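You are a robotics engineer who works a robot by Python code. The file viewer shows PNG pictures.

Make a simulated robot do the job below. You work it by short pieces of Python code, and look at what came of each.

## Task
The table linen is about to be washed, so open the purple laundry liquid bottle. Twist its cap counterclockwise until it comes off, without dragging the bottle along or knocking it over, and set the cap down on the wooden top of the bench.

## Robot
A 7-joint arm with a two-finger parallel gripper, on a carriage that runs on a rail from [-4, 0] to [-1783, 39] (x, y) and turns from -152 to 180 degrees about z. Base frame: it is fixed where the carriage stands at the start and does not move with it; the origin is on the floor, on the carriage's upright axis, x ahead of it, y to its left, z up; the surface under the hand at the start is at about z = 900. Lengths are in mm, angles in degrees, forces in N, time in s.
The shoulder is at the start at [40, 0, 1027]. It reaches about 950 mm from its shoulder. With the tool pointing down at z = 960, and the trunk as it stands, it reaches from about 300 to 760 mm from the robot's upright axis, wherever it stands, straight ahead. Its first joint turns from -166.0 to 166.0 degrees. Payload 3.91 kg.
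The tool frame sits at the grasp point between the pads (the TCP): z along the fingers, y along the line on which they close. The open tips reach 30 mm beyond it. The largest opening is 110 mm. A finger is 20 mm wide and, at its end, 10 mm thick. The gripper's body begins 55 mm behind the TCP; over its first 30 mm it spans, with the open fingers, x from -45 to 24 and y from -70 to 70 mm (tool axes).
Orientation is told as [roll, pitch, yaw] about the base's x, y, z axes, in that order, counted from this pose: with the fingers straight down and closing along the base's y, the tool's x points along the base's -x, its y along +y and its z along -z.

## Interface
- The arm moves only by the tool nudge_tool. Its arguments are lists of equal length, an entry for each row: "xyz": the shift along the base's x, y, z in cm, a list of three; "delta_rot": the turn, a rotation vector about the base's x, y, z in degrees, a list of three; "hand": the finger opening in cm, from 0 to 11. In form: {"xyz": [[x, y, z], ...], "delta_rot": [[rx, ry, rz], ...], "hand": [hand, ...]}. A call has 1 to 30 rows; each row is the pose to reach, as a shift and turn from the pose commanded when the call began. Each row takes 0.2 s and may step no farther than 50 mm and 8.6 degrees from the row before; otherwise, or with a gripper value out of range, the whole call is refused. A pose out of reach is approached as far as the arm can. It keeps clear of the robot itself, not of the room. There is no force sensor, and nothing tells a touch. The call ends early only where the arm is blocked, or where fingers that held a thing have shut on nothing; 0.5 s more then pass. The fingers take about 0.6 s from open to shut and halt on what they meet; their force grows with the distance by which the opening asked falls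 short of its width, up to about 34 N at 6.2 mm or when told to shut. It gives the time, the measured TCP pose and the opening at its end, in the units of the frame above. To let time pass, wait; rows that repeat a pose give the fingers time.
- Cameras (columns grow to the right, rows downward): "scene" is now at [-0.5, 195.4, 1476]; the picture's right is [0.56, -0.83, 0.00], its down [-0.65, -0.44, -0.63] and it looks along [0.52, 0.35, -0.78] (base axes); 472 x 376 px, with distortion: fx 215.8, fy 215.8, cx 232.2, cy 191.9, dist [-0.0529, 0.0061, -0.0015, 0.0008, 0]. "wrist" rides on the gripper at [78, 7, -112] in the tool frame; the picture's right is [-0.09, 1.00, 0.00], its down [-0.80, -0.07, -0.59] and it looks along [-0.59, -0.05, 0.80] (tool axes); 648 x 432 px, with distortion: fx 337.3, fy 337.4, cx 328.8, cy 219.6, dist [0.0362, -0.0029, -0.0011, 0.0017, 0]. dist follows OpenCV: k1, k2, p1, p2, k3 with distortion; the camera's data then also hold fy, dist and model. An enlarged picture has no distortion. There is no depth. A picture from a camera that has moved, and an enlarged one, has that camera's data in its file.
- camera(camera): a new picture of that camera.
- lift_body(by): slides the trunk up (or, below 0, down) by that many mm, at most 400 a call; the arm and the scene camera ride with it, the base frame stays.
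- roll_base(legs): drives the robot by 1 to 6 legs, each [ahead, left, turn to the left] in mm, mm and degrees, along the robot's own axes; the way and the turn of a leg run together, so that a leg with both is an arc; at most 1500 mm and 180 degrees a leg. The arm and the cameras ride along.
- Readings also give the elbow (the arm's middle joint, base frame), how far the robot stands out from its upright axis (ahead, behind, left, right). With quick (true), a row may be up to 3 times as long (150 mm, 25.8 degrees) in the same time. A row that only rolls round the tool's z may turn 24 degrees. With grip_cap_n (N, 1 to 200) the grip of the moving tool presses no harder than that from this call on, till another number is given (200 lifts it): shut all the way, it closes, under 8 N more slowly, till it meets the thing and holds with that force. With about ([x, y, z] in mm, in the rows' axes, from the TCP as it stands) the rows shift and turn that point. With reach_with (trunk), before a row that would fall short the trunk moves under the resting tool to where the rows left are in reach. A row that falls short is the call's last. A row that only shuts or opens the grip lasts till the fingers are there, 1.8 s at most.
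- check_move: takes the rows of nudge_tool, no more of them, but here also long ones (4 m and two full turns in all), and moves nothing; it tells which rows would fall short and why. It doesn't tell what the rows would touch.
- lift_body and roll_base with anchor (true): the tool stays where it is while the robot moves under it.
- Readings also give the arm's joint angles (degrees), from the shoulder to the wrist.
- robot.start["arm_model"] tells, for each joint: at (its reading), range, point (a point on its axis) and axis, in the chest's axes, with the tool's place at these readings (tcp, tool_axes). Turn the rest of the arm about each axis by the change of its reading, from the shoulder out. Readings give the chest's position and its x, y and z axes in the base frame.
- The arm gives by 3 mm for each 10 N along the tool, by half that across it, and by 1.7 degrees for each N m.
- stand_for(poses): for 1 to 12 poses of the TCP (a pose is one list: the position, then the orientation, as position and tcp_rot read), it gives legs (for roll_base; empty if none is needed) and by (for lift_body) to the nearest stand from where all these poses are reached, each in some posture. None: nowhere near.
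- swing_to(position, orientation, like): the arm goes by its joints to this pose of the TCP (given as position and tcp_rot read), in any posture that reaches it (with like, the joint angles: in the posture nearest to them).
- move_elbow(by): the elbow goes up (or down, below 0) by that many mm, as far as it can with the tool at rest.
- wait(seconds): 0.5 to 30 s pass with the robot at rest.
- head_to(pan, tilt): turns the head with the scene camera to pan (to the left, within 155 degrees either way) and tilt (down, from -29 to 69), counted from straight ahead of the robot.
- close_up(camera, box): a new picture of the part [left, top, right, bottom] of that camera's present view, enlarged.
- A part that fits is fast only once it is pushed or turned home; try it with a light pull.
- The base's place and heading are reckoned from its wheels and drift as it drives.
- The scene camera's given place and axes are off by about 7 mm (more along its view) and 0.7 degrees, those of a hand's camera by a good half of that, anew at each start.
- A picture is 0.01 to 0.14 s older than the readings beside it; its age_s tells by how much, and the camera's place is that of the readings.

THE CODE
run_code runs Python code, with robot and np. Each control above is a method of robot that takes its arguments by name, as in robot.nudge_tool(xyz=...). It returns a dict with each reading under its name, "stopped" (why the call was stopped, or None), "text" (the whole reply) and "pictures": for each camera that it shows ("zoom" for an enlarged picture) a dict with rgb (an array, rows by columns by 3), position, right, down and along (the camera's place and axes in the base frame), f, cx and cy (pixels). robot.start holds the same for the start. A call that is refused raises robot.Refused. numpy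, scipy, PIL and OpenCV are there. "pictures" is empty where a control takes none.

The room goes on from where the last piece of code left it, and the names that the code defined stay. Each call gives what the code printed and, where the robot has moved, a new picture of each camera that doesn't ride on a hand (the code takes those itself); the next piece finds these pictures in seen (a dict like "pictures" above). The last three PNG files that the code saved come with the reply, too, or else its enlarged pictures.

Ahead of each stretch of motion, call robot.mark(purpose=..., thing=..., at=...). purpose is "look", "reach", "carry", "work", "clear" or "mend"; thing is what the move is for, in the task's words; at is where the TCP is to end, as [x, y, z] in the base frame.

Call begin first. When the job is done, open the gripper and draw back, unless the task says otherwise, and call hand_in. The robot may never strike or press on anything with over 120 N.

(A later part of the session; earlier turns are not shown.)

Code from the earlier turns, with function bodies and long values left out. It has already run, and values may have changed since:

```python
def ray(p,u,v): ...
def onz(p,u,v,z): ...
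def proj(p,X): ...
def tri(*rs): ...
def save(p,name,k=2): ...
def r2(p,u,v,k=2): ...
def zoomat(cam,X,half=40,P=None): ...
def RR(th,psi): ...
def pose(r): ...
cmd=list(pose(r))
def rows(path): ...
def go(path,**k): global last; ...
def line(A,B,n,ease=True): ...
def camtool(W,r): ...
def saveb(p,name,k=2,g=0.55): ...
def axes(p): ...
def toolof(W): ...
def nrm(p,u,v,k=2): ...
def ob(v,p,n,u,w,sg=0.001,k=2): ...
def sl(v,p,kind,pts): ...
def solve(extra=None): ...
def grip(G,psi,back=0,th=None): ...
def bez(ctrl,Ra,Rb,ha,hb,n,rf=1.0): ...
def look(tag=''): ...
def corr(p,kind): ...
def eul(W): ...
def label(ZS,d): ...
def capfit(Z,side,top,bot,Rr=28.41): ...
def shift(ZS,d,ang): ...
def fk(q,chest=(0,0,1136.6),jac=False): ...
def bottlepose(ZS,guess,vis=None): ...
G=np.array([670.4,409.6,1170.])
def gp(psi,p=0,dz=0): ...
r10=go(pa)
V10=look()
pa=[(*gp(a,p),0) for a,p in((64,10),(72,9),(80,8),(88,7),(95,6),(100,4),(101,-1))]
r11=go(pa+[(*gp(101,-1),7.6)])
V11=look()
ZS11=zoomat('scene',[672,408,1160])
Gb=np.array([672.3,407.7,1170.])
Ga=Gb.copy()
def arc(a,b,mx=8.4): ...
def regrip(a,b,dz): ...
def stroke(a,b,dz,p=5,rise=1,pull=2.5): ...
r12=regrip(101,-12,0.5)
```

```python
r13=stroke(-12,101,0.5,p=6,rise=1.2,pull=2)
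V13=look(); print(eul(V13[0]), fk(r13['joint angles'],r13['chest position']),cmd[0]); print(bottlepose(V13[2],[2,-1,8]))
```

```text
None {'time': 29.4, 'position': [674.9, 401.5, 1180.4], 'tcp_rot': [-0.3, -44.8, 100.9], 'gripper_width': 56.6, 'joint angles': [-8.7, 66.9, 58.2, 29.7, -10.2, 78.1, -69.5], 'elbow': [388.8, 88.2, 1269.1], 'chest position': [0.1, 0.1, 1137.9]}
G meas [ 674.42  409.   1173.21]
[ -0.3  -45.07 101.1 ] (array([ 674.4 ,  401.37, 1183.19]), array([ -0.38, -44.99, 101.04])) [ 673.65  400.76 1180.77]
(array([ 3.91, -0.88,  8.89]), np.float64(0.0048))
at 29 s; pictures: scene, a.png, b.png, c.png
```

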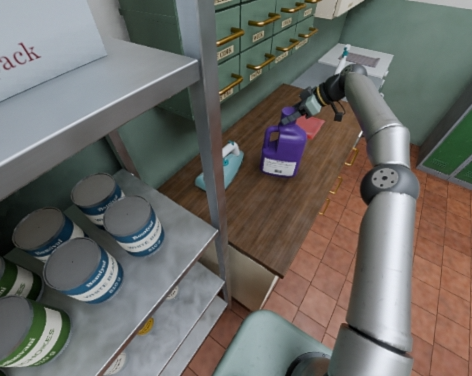

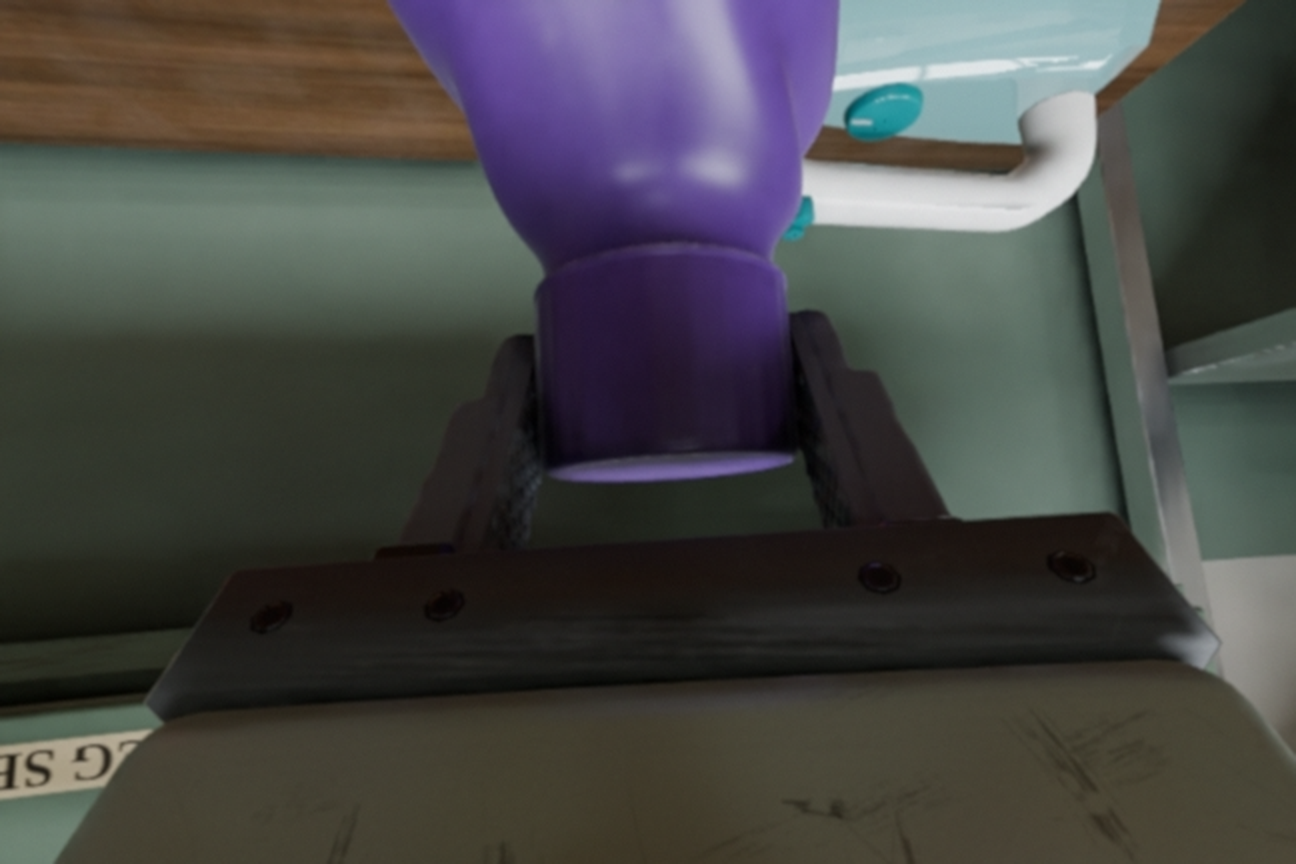

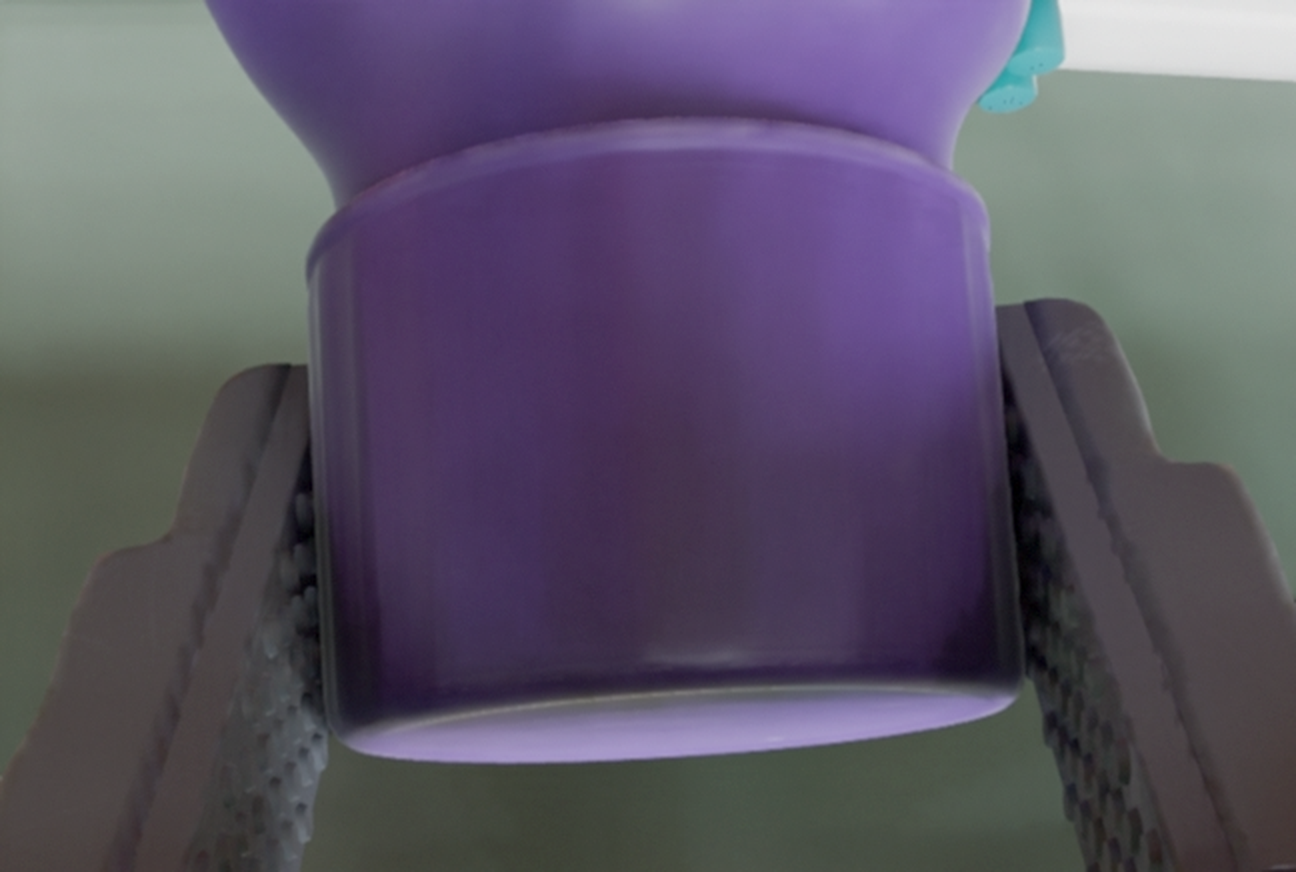

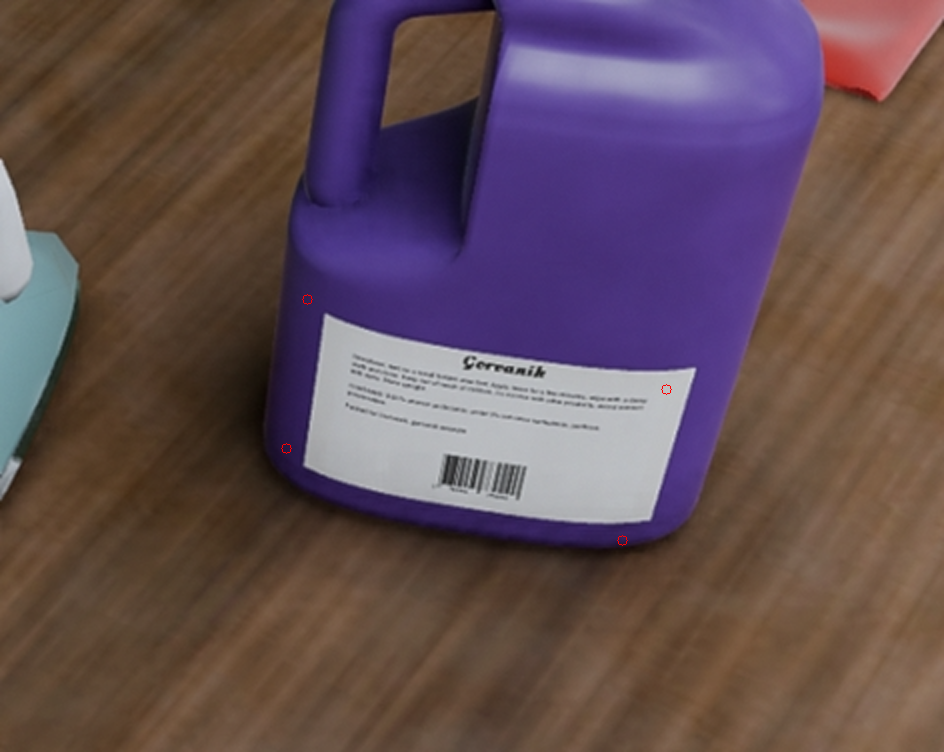

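```python
def regrip(a,b,dz):
    pa=[(*gp(a,0,dz),0),(*gp(a,0,dz),7.6)]+[(*gp(q,0,dz),7.6) for q in arc(a,b)]; pa[-1]=(*pa[-1][:2],6.8)
    robot.mark(purpose='reach',thing='cap of the purple laundry liquid bottle',at=pa[-1][0].round().tolist())
    return go(pa+[(*gp(b,0,dz),0)])
Gb=np.array([672.7,408.1,1170.]); Ga=Gb.copy()
r14=regrip(101,-12,1.9)
Z14=robot.close_up(camera='wrist',box=[210,100,450,260])['pictures']['zoom']
if not r14['stopped'] and 55<r14['gripper_width']<59:
    r15=stroke(-12,100,1.9,p=6,rise=1.3,pull=2)
V15=look(); print(eul(V15[0]), fk(last['joint angles'],last['chest position']),cmd[0]); print(bottlepose(V15[2],[2,-1,9]))
```

```text
None {'time': 34.1, 'position': [665.8, 410.8, 1180.9], 'tcp_rot': [0.2, -45.0, -12.1], 'gripper_width': 56.7, 'joint angles': [-52.6, 46.6, -21.1, 59.0, -25.8, 50.4, 65.8], 'elbow': [233.3, 227.9, 1373.8], 'chest position': [-0.2, 0.1, 1138.5]}
None {'time': 37.9, 'position': [672.5, 401.0, 1182.7], 'tcp_rot': [-0.1, -45.2, 99.7], 'gripper_width': 56.7, 'joint angles': [-7.4, 66.2, 59.2, 32.4, -10.8, 76.2, -68.1], 'elbow': [386.7, 78.6, 1277.0], 'chest position': [-0.1, 0.2, 1138.3]}
G meas [ 673.54  407.61 1175.5 ]
[  0.02 -45.32  99.62] (array([ 673.27,  401.16, 1184.83]), array([ -0.09, -45.17,  99.76])) [ 673.93  401.14 1182.27]
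(array([ 3.74, -1.01,  8.76]), np.float64(0.004))
at 38 s; pictures: scene, a.png, b.png, c.png
```

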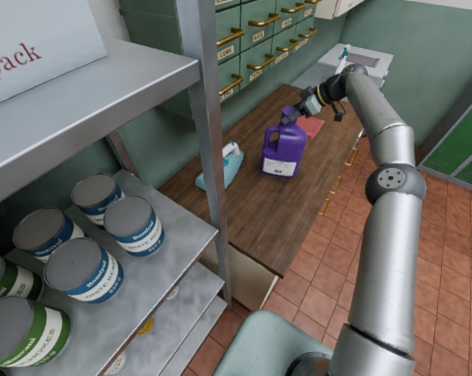

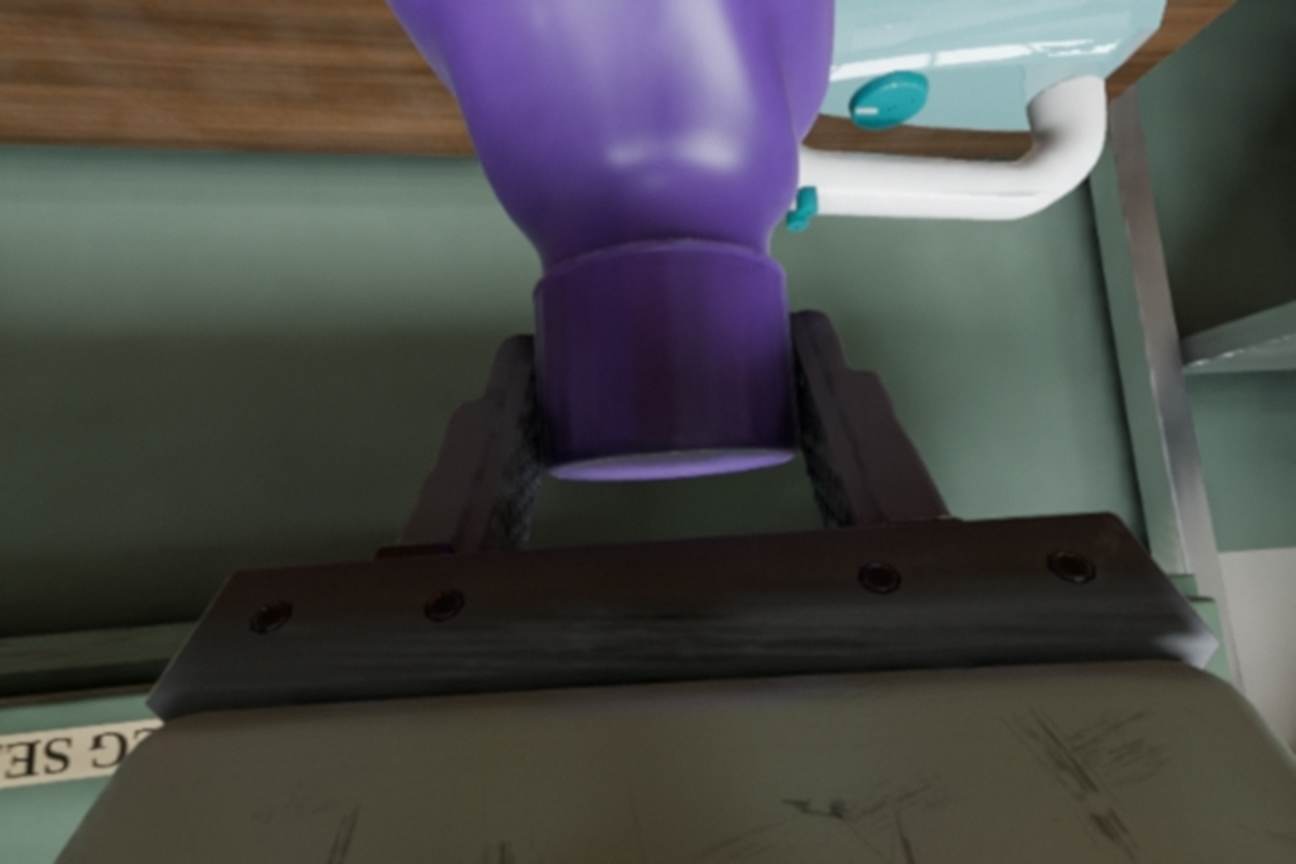

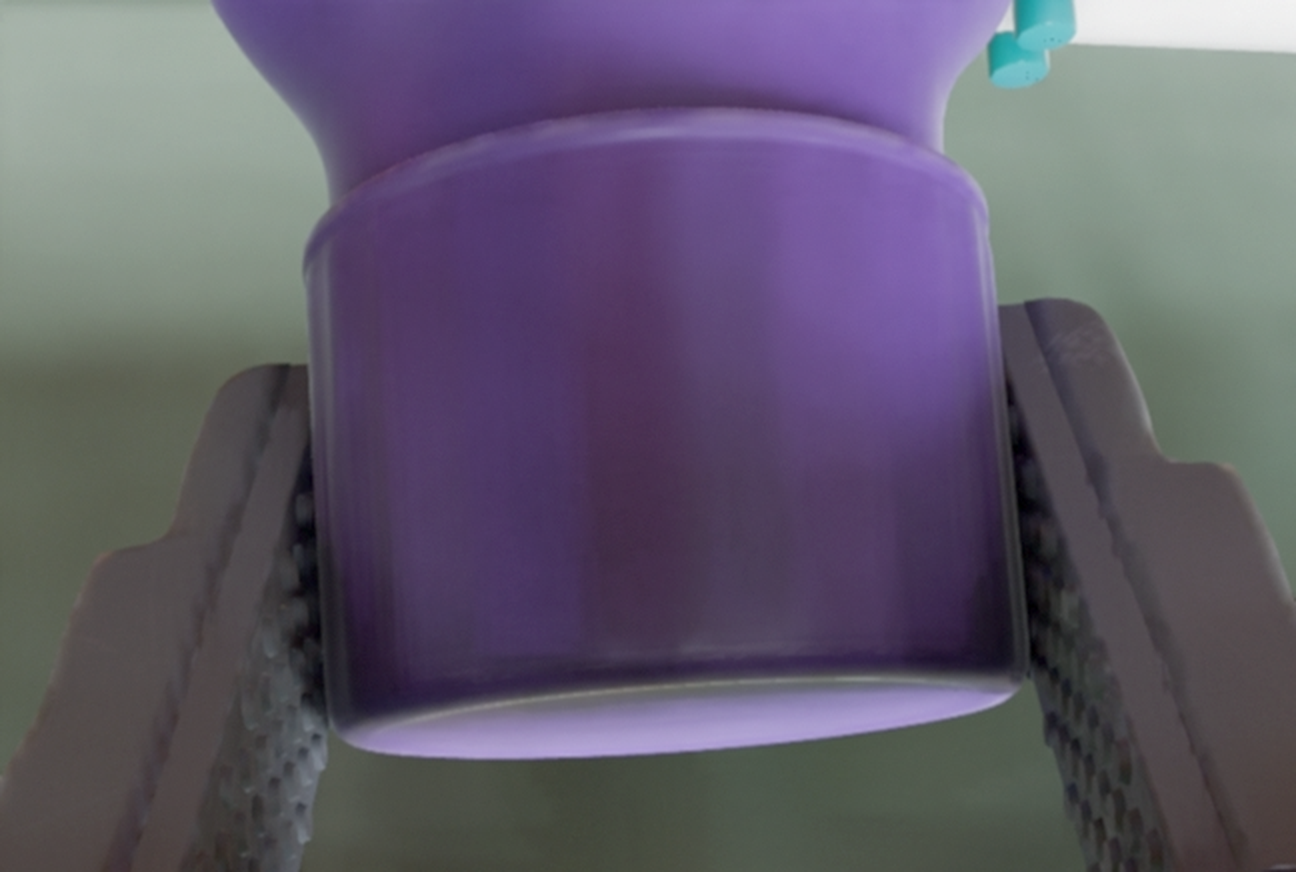

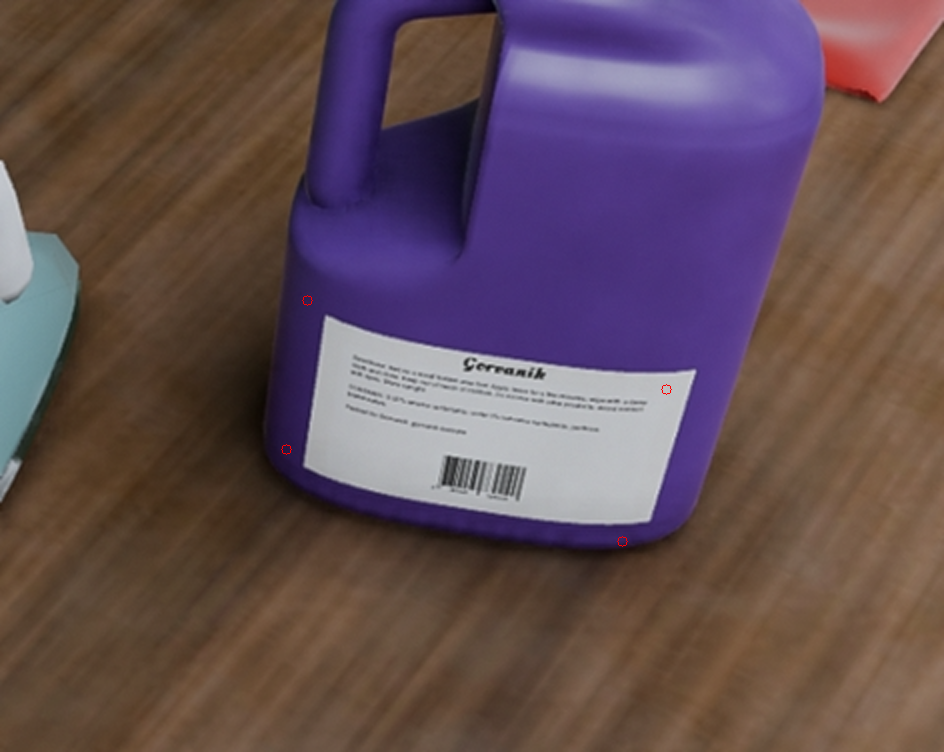

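```python
Gb=np.array([673.2,408.3,1170.]); Ga=Gb.copy()
robot.mark(purpose='work',thing='cap of the purple laundry liquid bottle',at=gp(100,0,11)[0].round().tolist())
r16=go([(*gp(100,0,8),0),(*gp(100,0,11),0)])
V16=look(); print(eul(V16[0]), fk(last['joint angles'],last['chest position']),cmd[0]); print(bottlepose(V16[2],[2,-1,9]))
```

```text
None {'time': 38.6, 'position': [674.6, 401.2, 1190.1], 'tcp_rot': [0.1, -45.2, 99.6], 'gripper_width': 57.3, 'joint angles': [-8.7, 66.6, 59.0, 29.3, -10.9, 78.2, -67.9], 'elbow': [387.0, 87.3, 1272.1], 'chest position': [-0.2, 0.2, 1138.5]}
G meas [ 674.55  408.64 1182.95]
[  0.1  -45.27  99.68] (array([ 674.58,  401.4 , 1191.38]), array([  0.18, -45.17,  99.51])) [ 674.43  401.34 1188.07]
(array([ 3.88, -0.95,  8.77]), np.float64(0.0038))
at 39 s; pictures: scene, a.png, b.png, c.png
```

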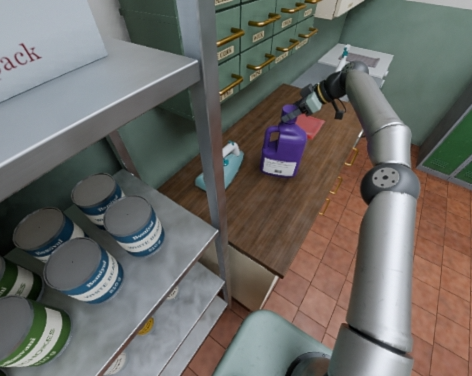

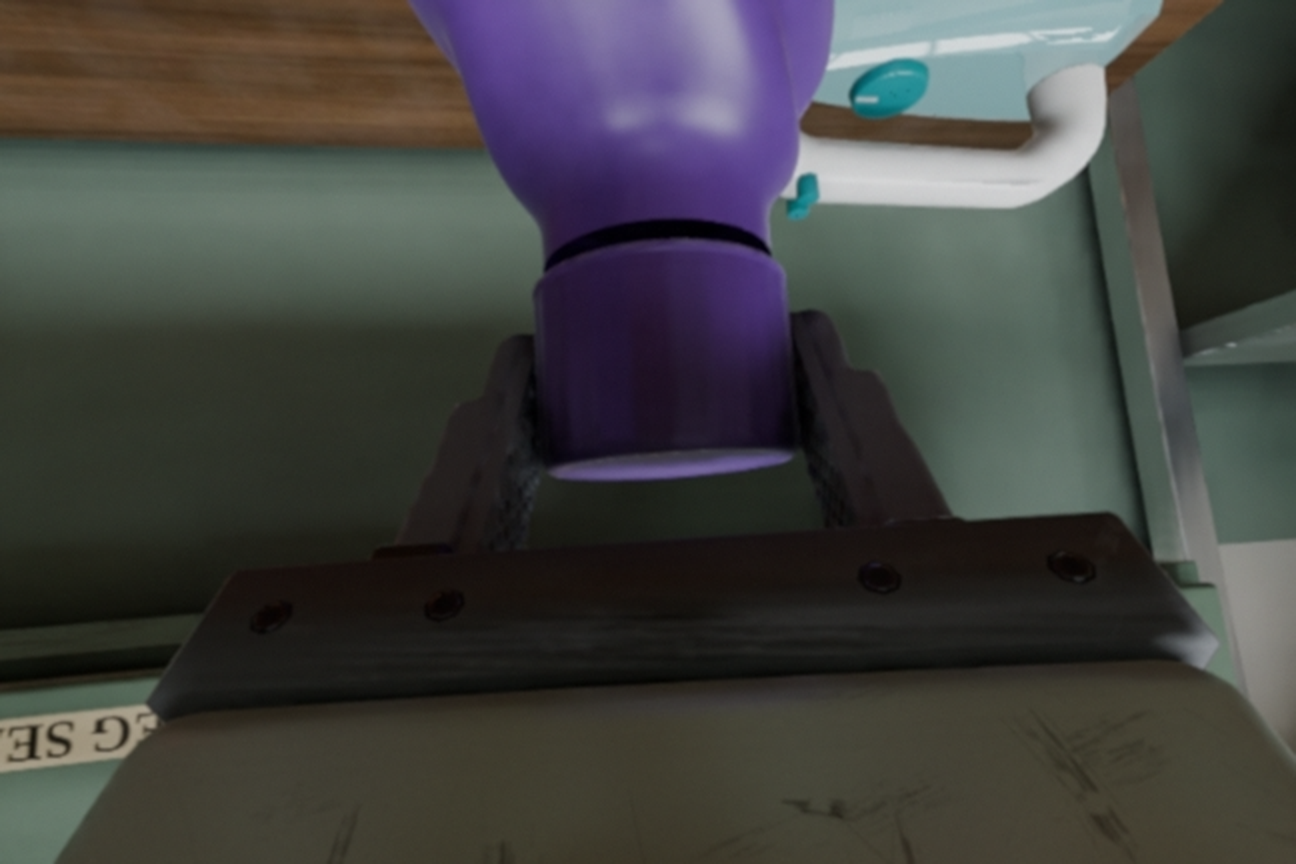

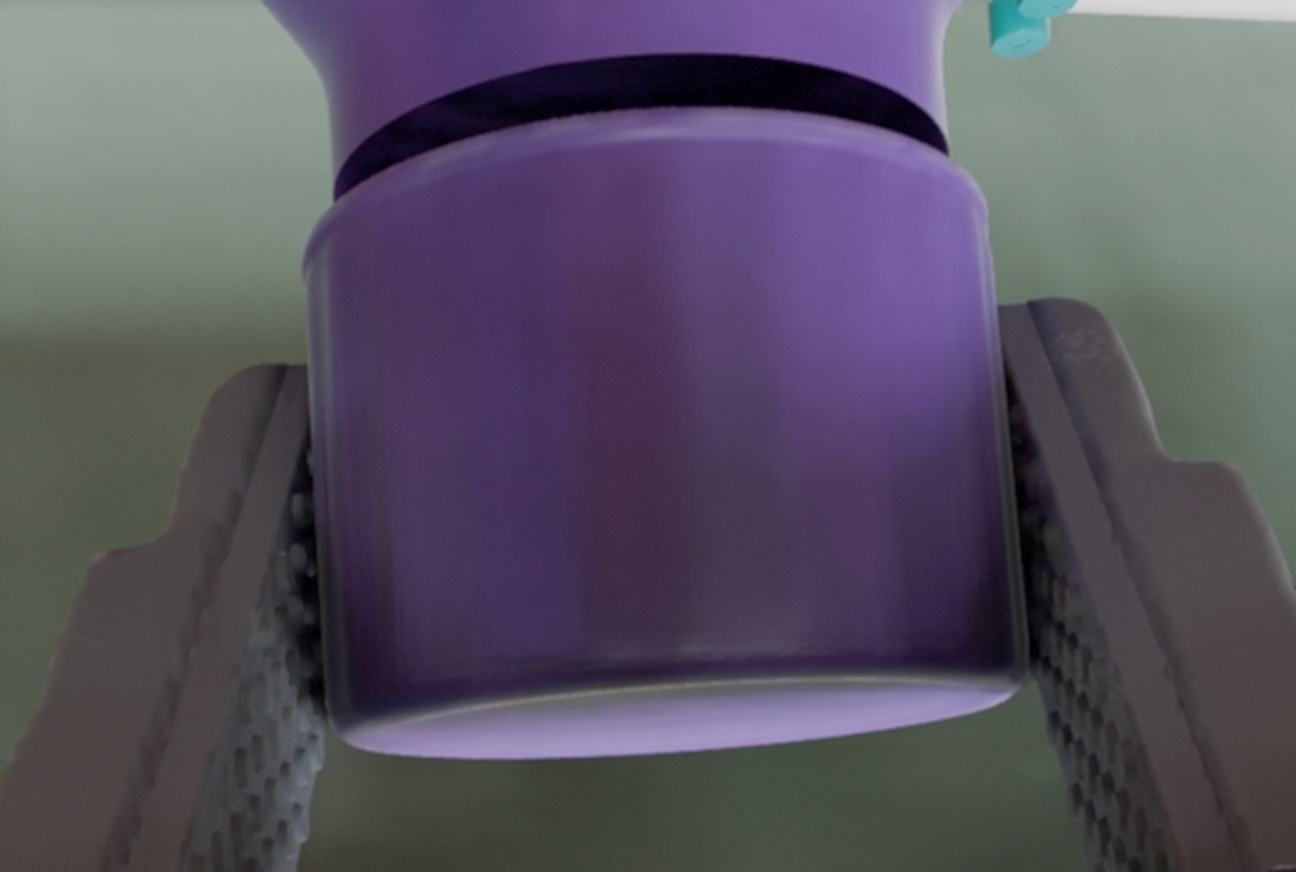

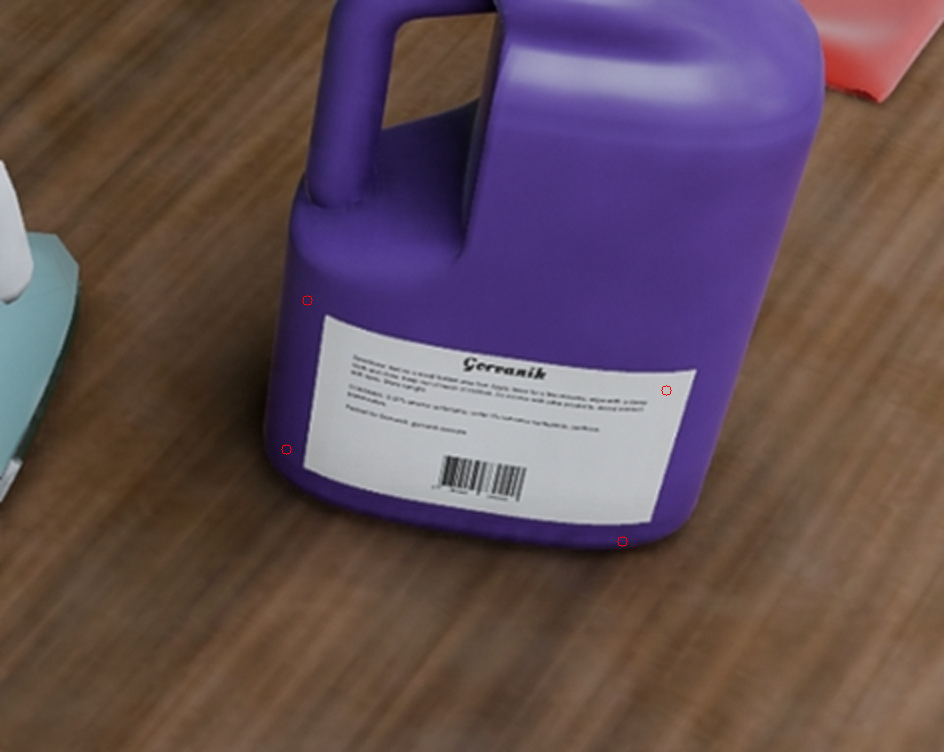

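```python
from math import comb
GP=np.array([540,295,923.5]); PSP=70
g0=np.array([673.2,408.3,0])
seq=[(g0+[0,0,1190],99),(g0+[0,0,1204],95),(g0+[-2,-2,1218],90)]
ctrl=[seq[-1][0],np.array([660,396,1255.]),np.array([535,290,1270.]),np.array([540,295,1130.]),np.array([540,295,950.])]
ts=np.linspace(0,1,400); cv_=sum(comb(4,k)*(ts**k*(1-ts)**(4-k))[:,None]*c for k,c in enumerate(ctrl))
sL=np.r_[0,np.cumsum(np.linalg.norm(np.diff(cv_,axis=0),axis=1))]
w=np.array([.5,.75,1,1,1,1,1,1,1,.85,.6]); fr=np.cumsum(w)/w.sum()
for f in fr: seq.append((np.array([np.interp(f*sL[-1],sL,cv_[:,i]) for i in range(3)]),90+(PSP-90)*min(1,f*1.5)))
seq+=[(GP+[0,0,13],PSP),(GP+[0,0,6],PSP),(GP+[0,0,2.5],PSP),(GP,PSP)]
for g,q in seq: print(g.round(),round(q),round(np.hypot(*(g-g0)[:2])))
pa=[(*grip(g,q),0) for g,q in seq]
ck=robot.check_move(**rows(pa))['text']; print(ck)
if ck.startswith('every'):
    robot.mark(purpose='carry',thing='cap of the purple laundry liquid bottle',at=pa[-1][0].round().tolist())
    r17=go(pa)
    V17=look(); print(eul(V17[0]), fk(last['joint angles'],last['chest position']),cmd[0])
    ZS17=zoomat('scene',GP); save(ZS17,'c.png')
```

```text
[ 673.  408. 1190.] 99 0
[ 673.  408. 1204.] 95 0
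[ 671.  406. 1218.] 90 3
[ 660.  396. 1232.] 88 18
[ 636.  376. 1239.] 86 49
[ 605.  350. 1233.] 83 90
[ 578.  327. 1211.] 80 125
[ 560.  312. 1176.] 77 149
[ 549.  303. 1136.] 74 163
[ 544.  298. 1095.] 71 170
[ 541.  296. 1053.] 70 174
[ 540.  295. 1011.] 70 175
[540. 295. 975.] 70 175
[540. 295. 950.] 70 175
[540. 295. 936.] 70 175
[540. 295. 930.] 70 175
[540. 295. 926.] 70 175
[540. 295. 924.] 70 175
every row is in reach
None {'time': 42.7, 'position': [538.4, 288.6, 933.9], 'tcp_rot': [-0.2, -45.1, 70.0], 'gripper_width': 56.7, 'joint angles': [19.7, 57.2, 49.8, 111.9, -10.9, 0.3, -54.5], 'elbow': [364.6, -84.9, 1321.5], 'chest position': [-0.3, -0.0, 1138.0]}
G meas [541.66 294.86 926.01]
[ -0.1  -45.04  70.13] (array([538.33, 288.42, 935.73]), array([ -0.21, -44.97,  70.06])) [537.58 288.36 930.57]
at 43 s; pictures: scene, a.png, b.png, c.png
```

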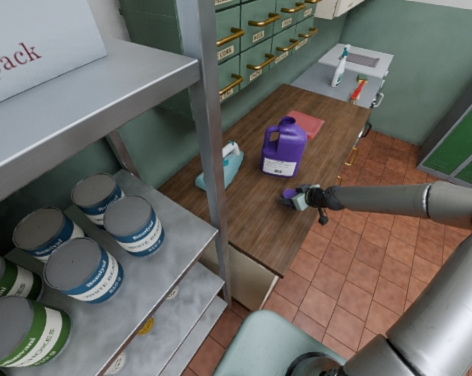

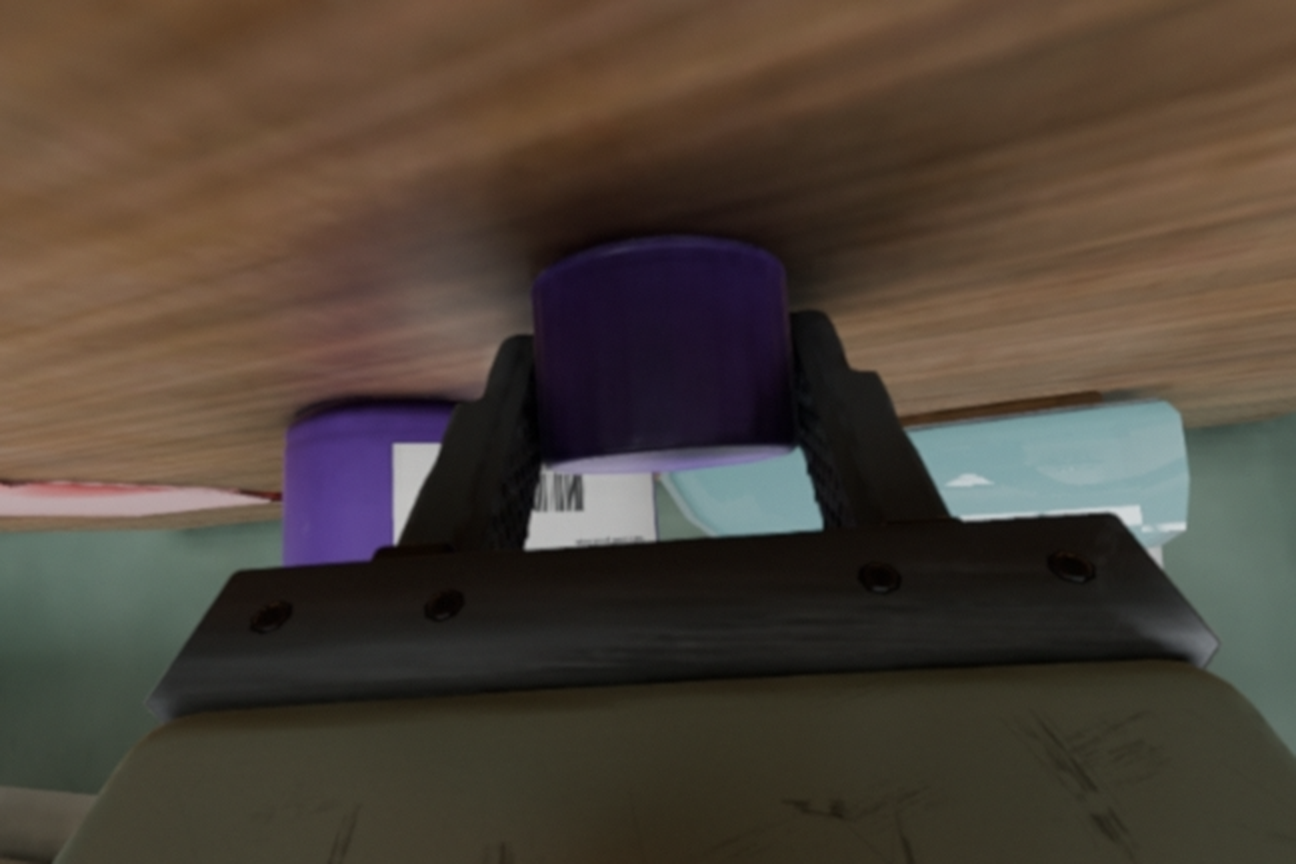

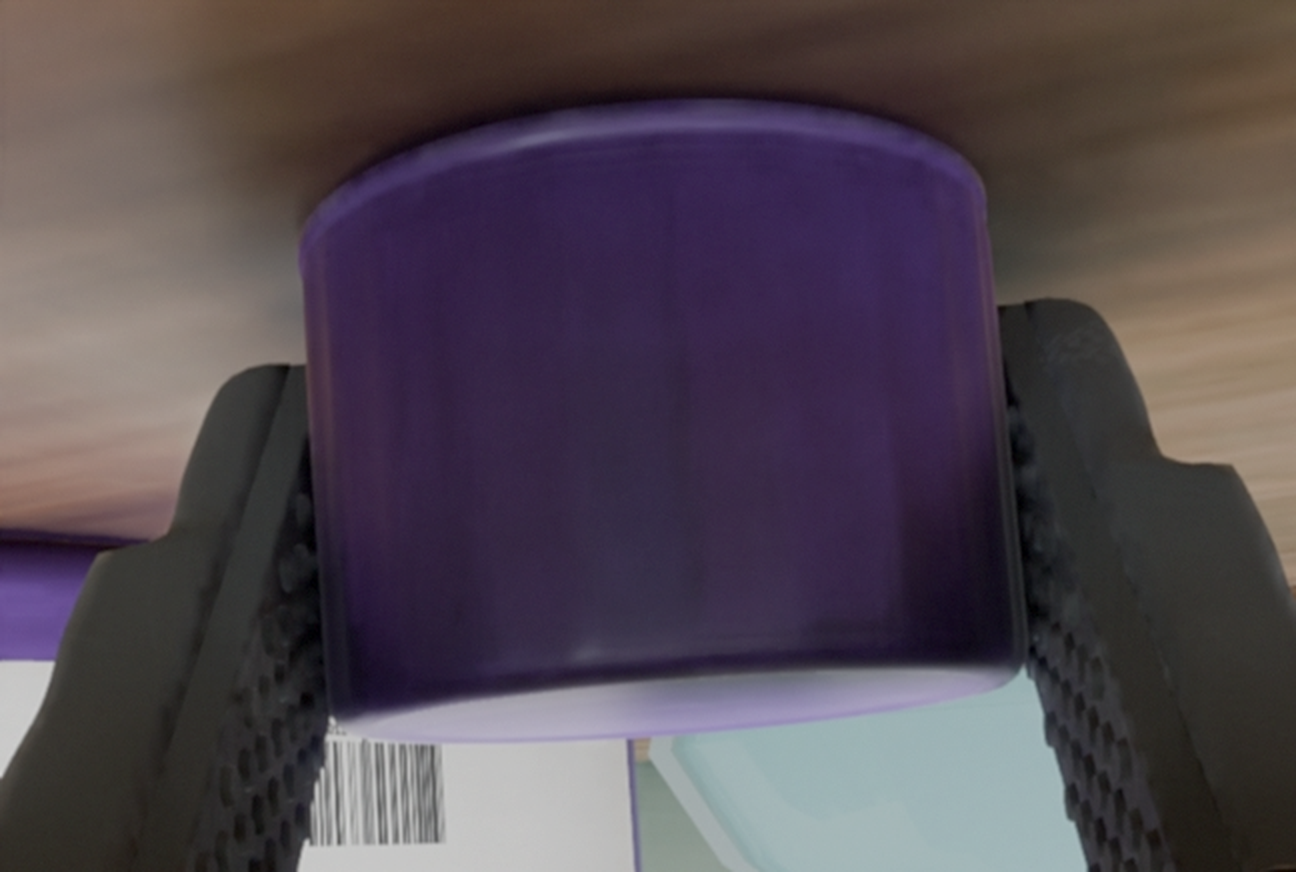

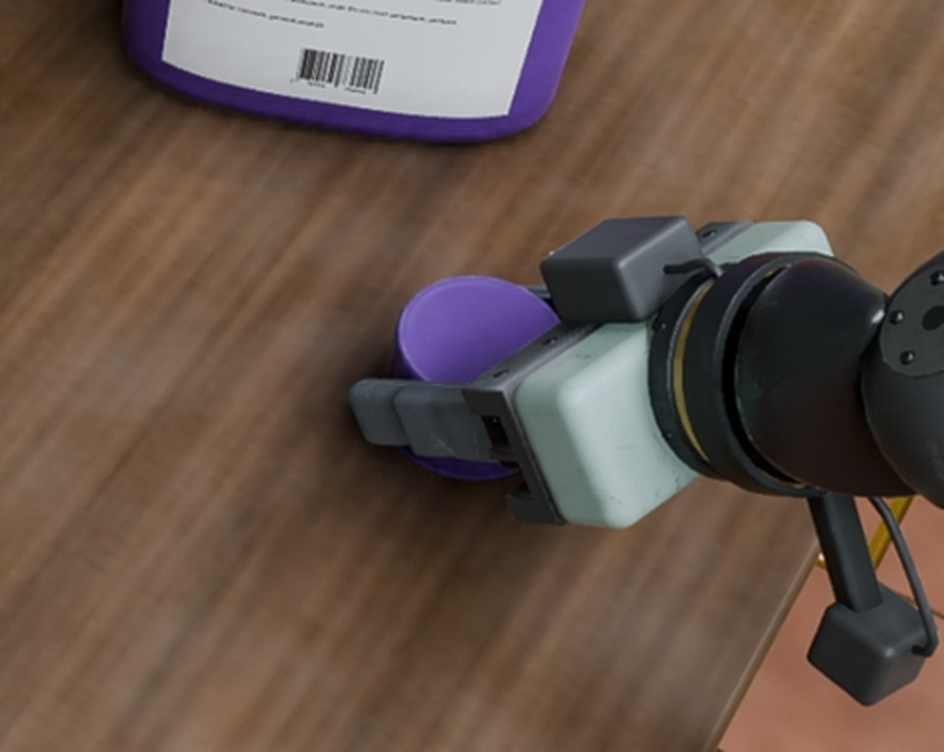

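```python
P0,Rq=cmd[0].copy(),cmd[1]
end=P0+[-18,-50,135]
pa=[(P0,Rq,8.5)]+line((P0,Rq,8.5),(end,Rq,11),5)
ck=robot.check_move(**rows(pa))['text']; print(ck)
if ck.startswith('every'):
    robot.mark(purpose='clear',thing='cap of the purple laundry liquid bottle',at=end.round().tolist())
    go(pa)
S9=robot.camera(camera='scene')['pictures']['scene']
Zf=robot.close_up(camera='scene',box=[185,95,350,226])['pictures']['zoom']; save(Zf,'a.png')
print(bottlepose(zoomat('scene',[630,401,980],P=S9),[3,-1,9]))
save(zoomat('scene',[673,408,1140],P=S9),'b.png')
save(robot.camera(camera='wrist')['pictures']['wrist'],'c.png')
```

```text
every row is in reach
None {'time': 44.7, 'position': [517.8, 237.9, 1069.2], 'tcp_rot': [-0.4, -44.9, 70.1], 'gripper_width': 109.6, 'joint angles': [37.7, 42.7, 66.4, 118.0, -7.3, 13.5, -51.6], 'elbow': [272.9, -136.1, 1405.1], 'chest position': [-0.3, -0.0, 1137.9]}
(array([ 3.94, -0.95,  8.81]), np.float64(0.0027))
at 45 s; pictures: scene, a.png, b.png, c.png
```

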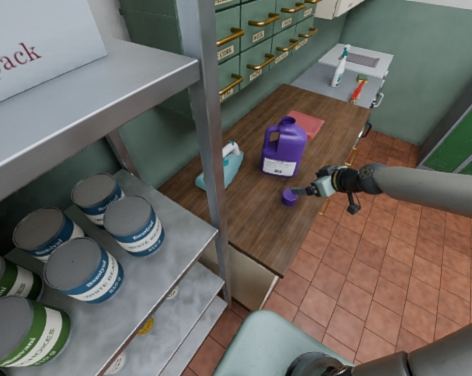

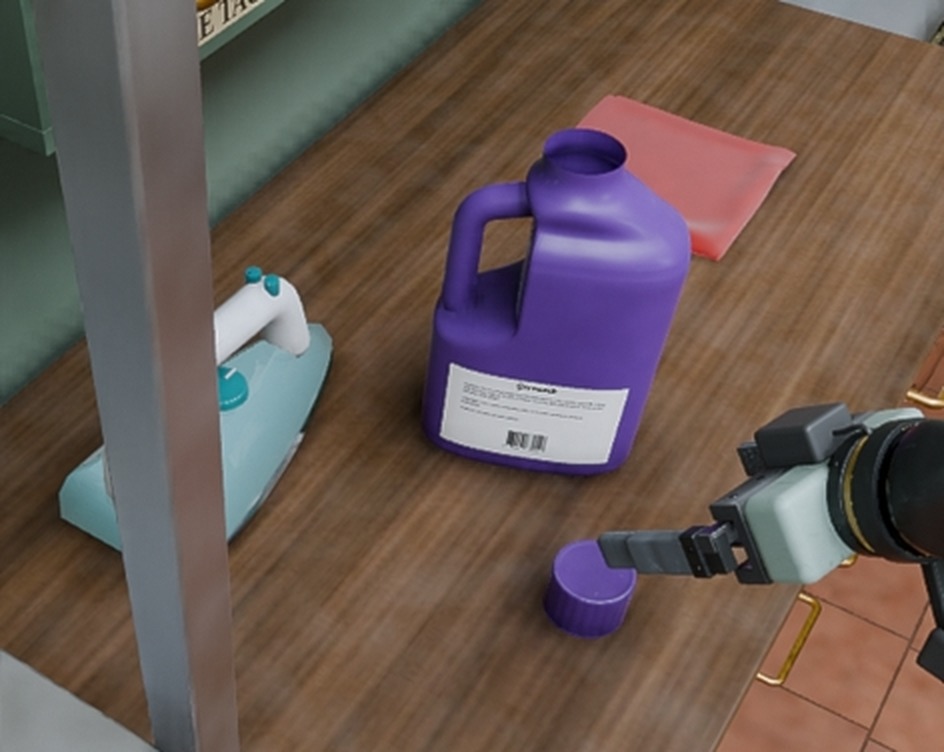

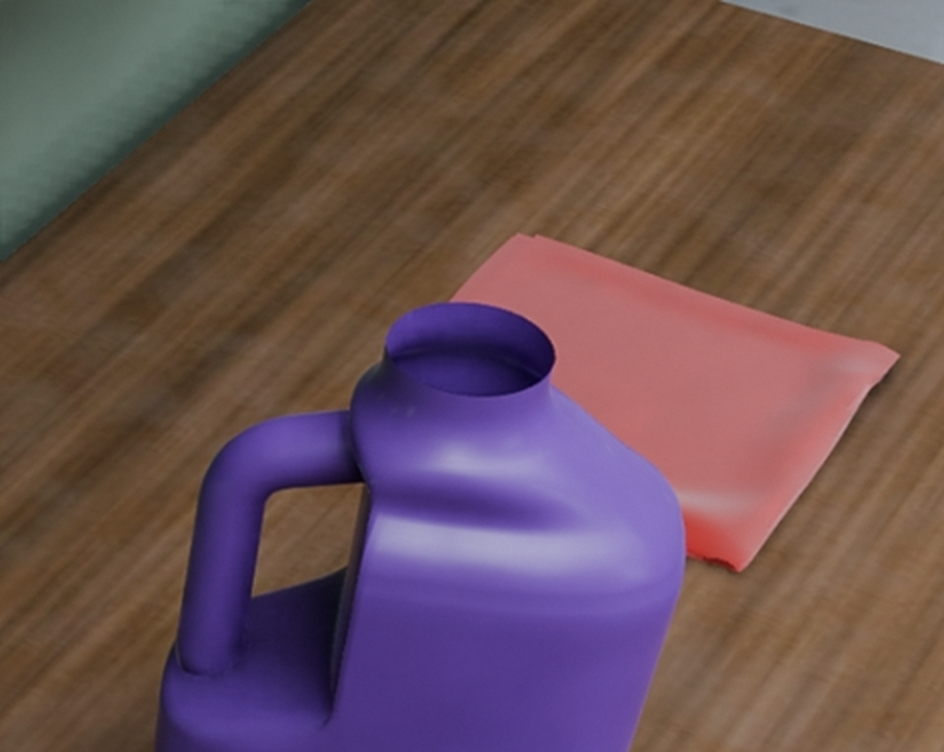

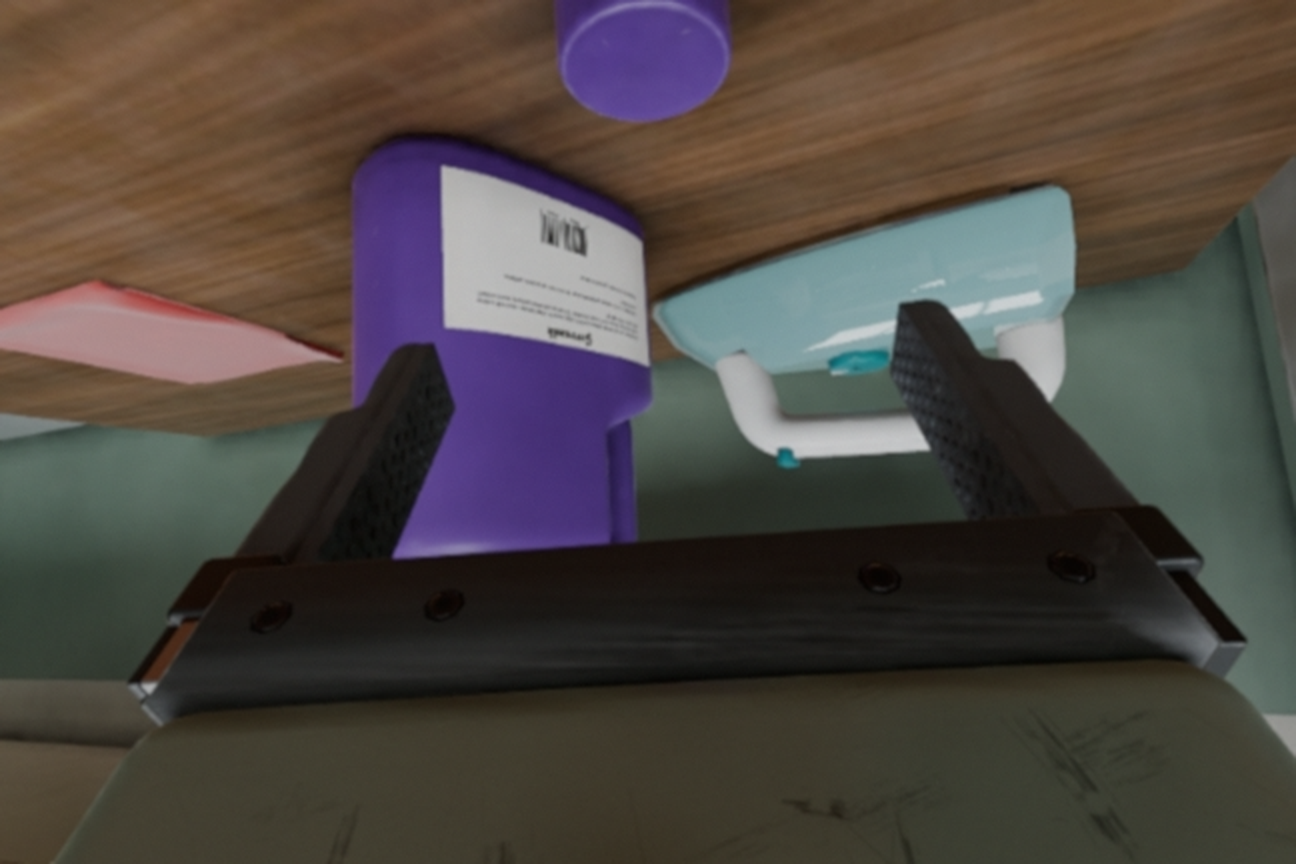

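Request:
hand_in()

```text
Handed in.
```

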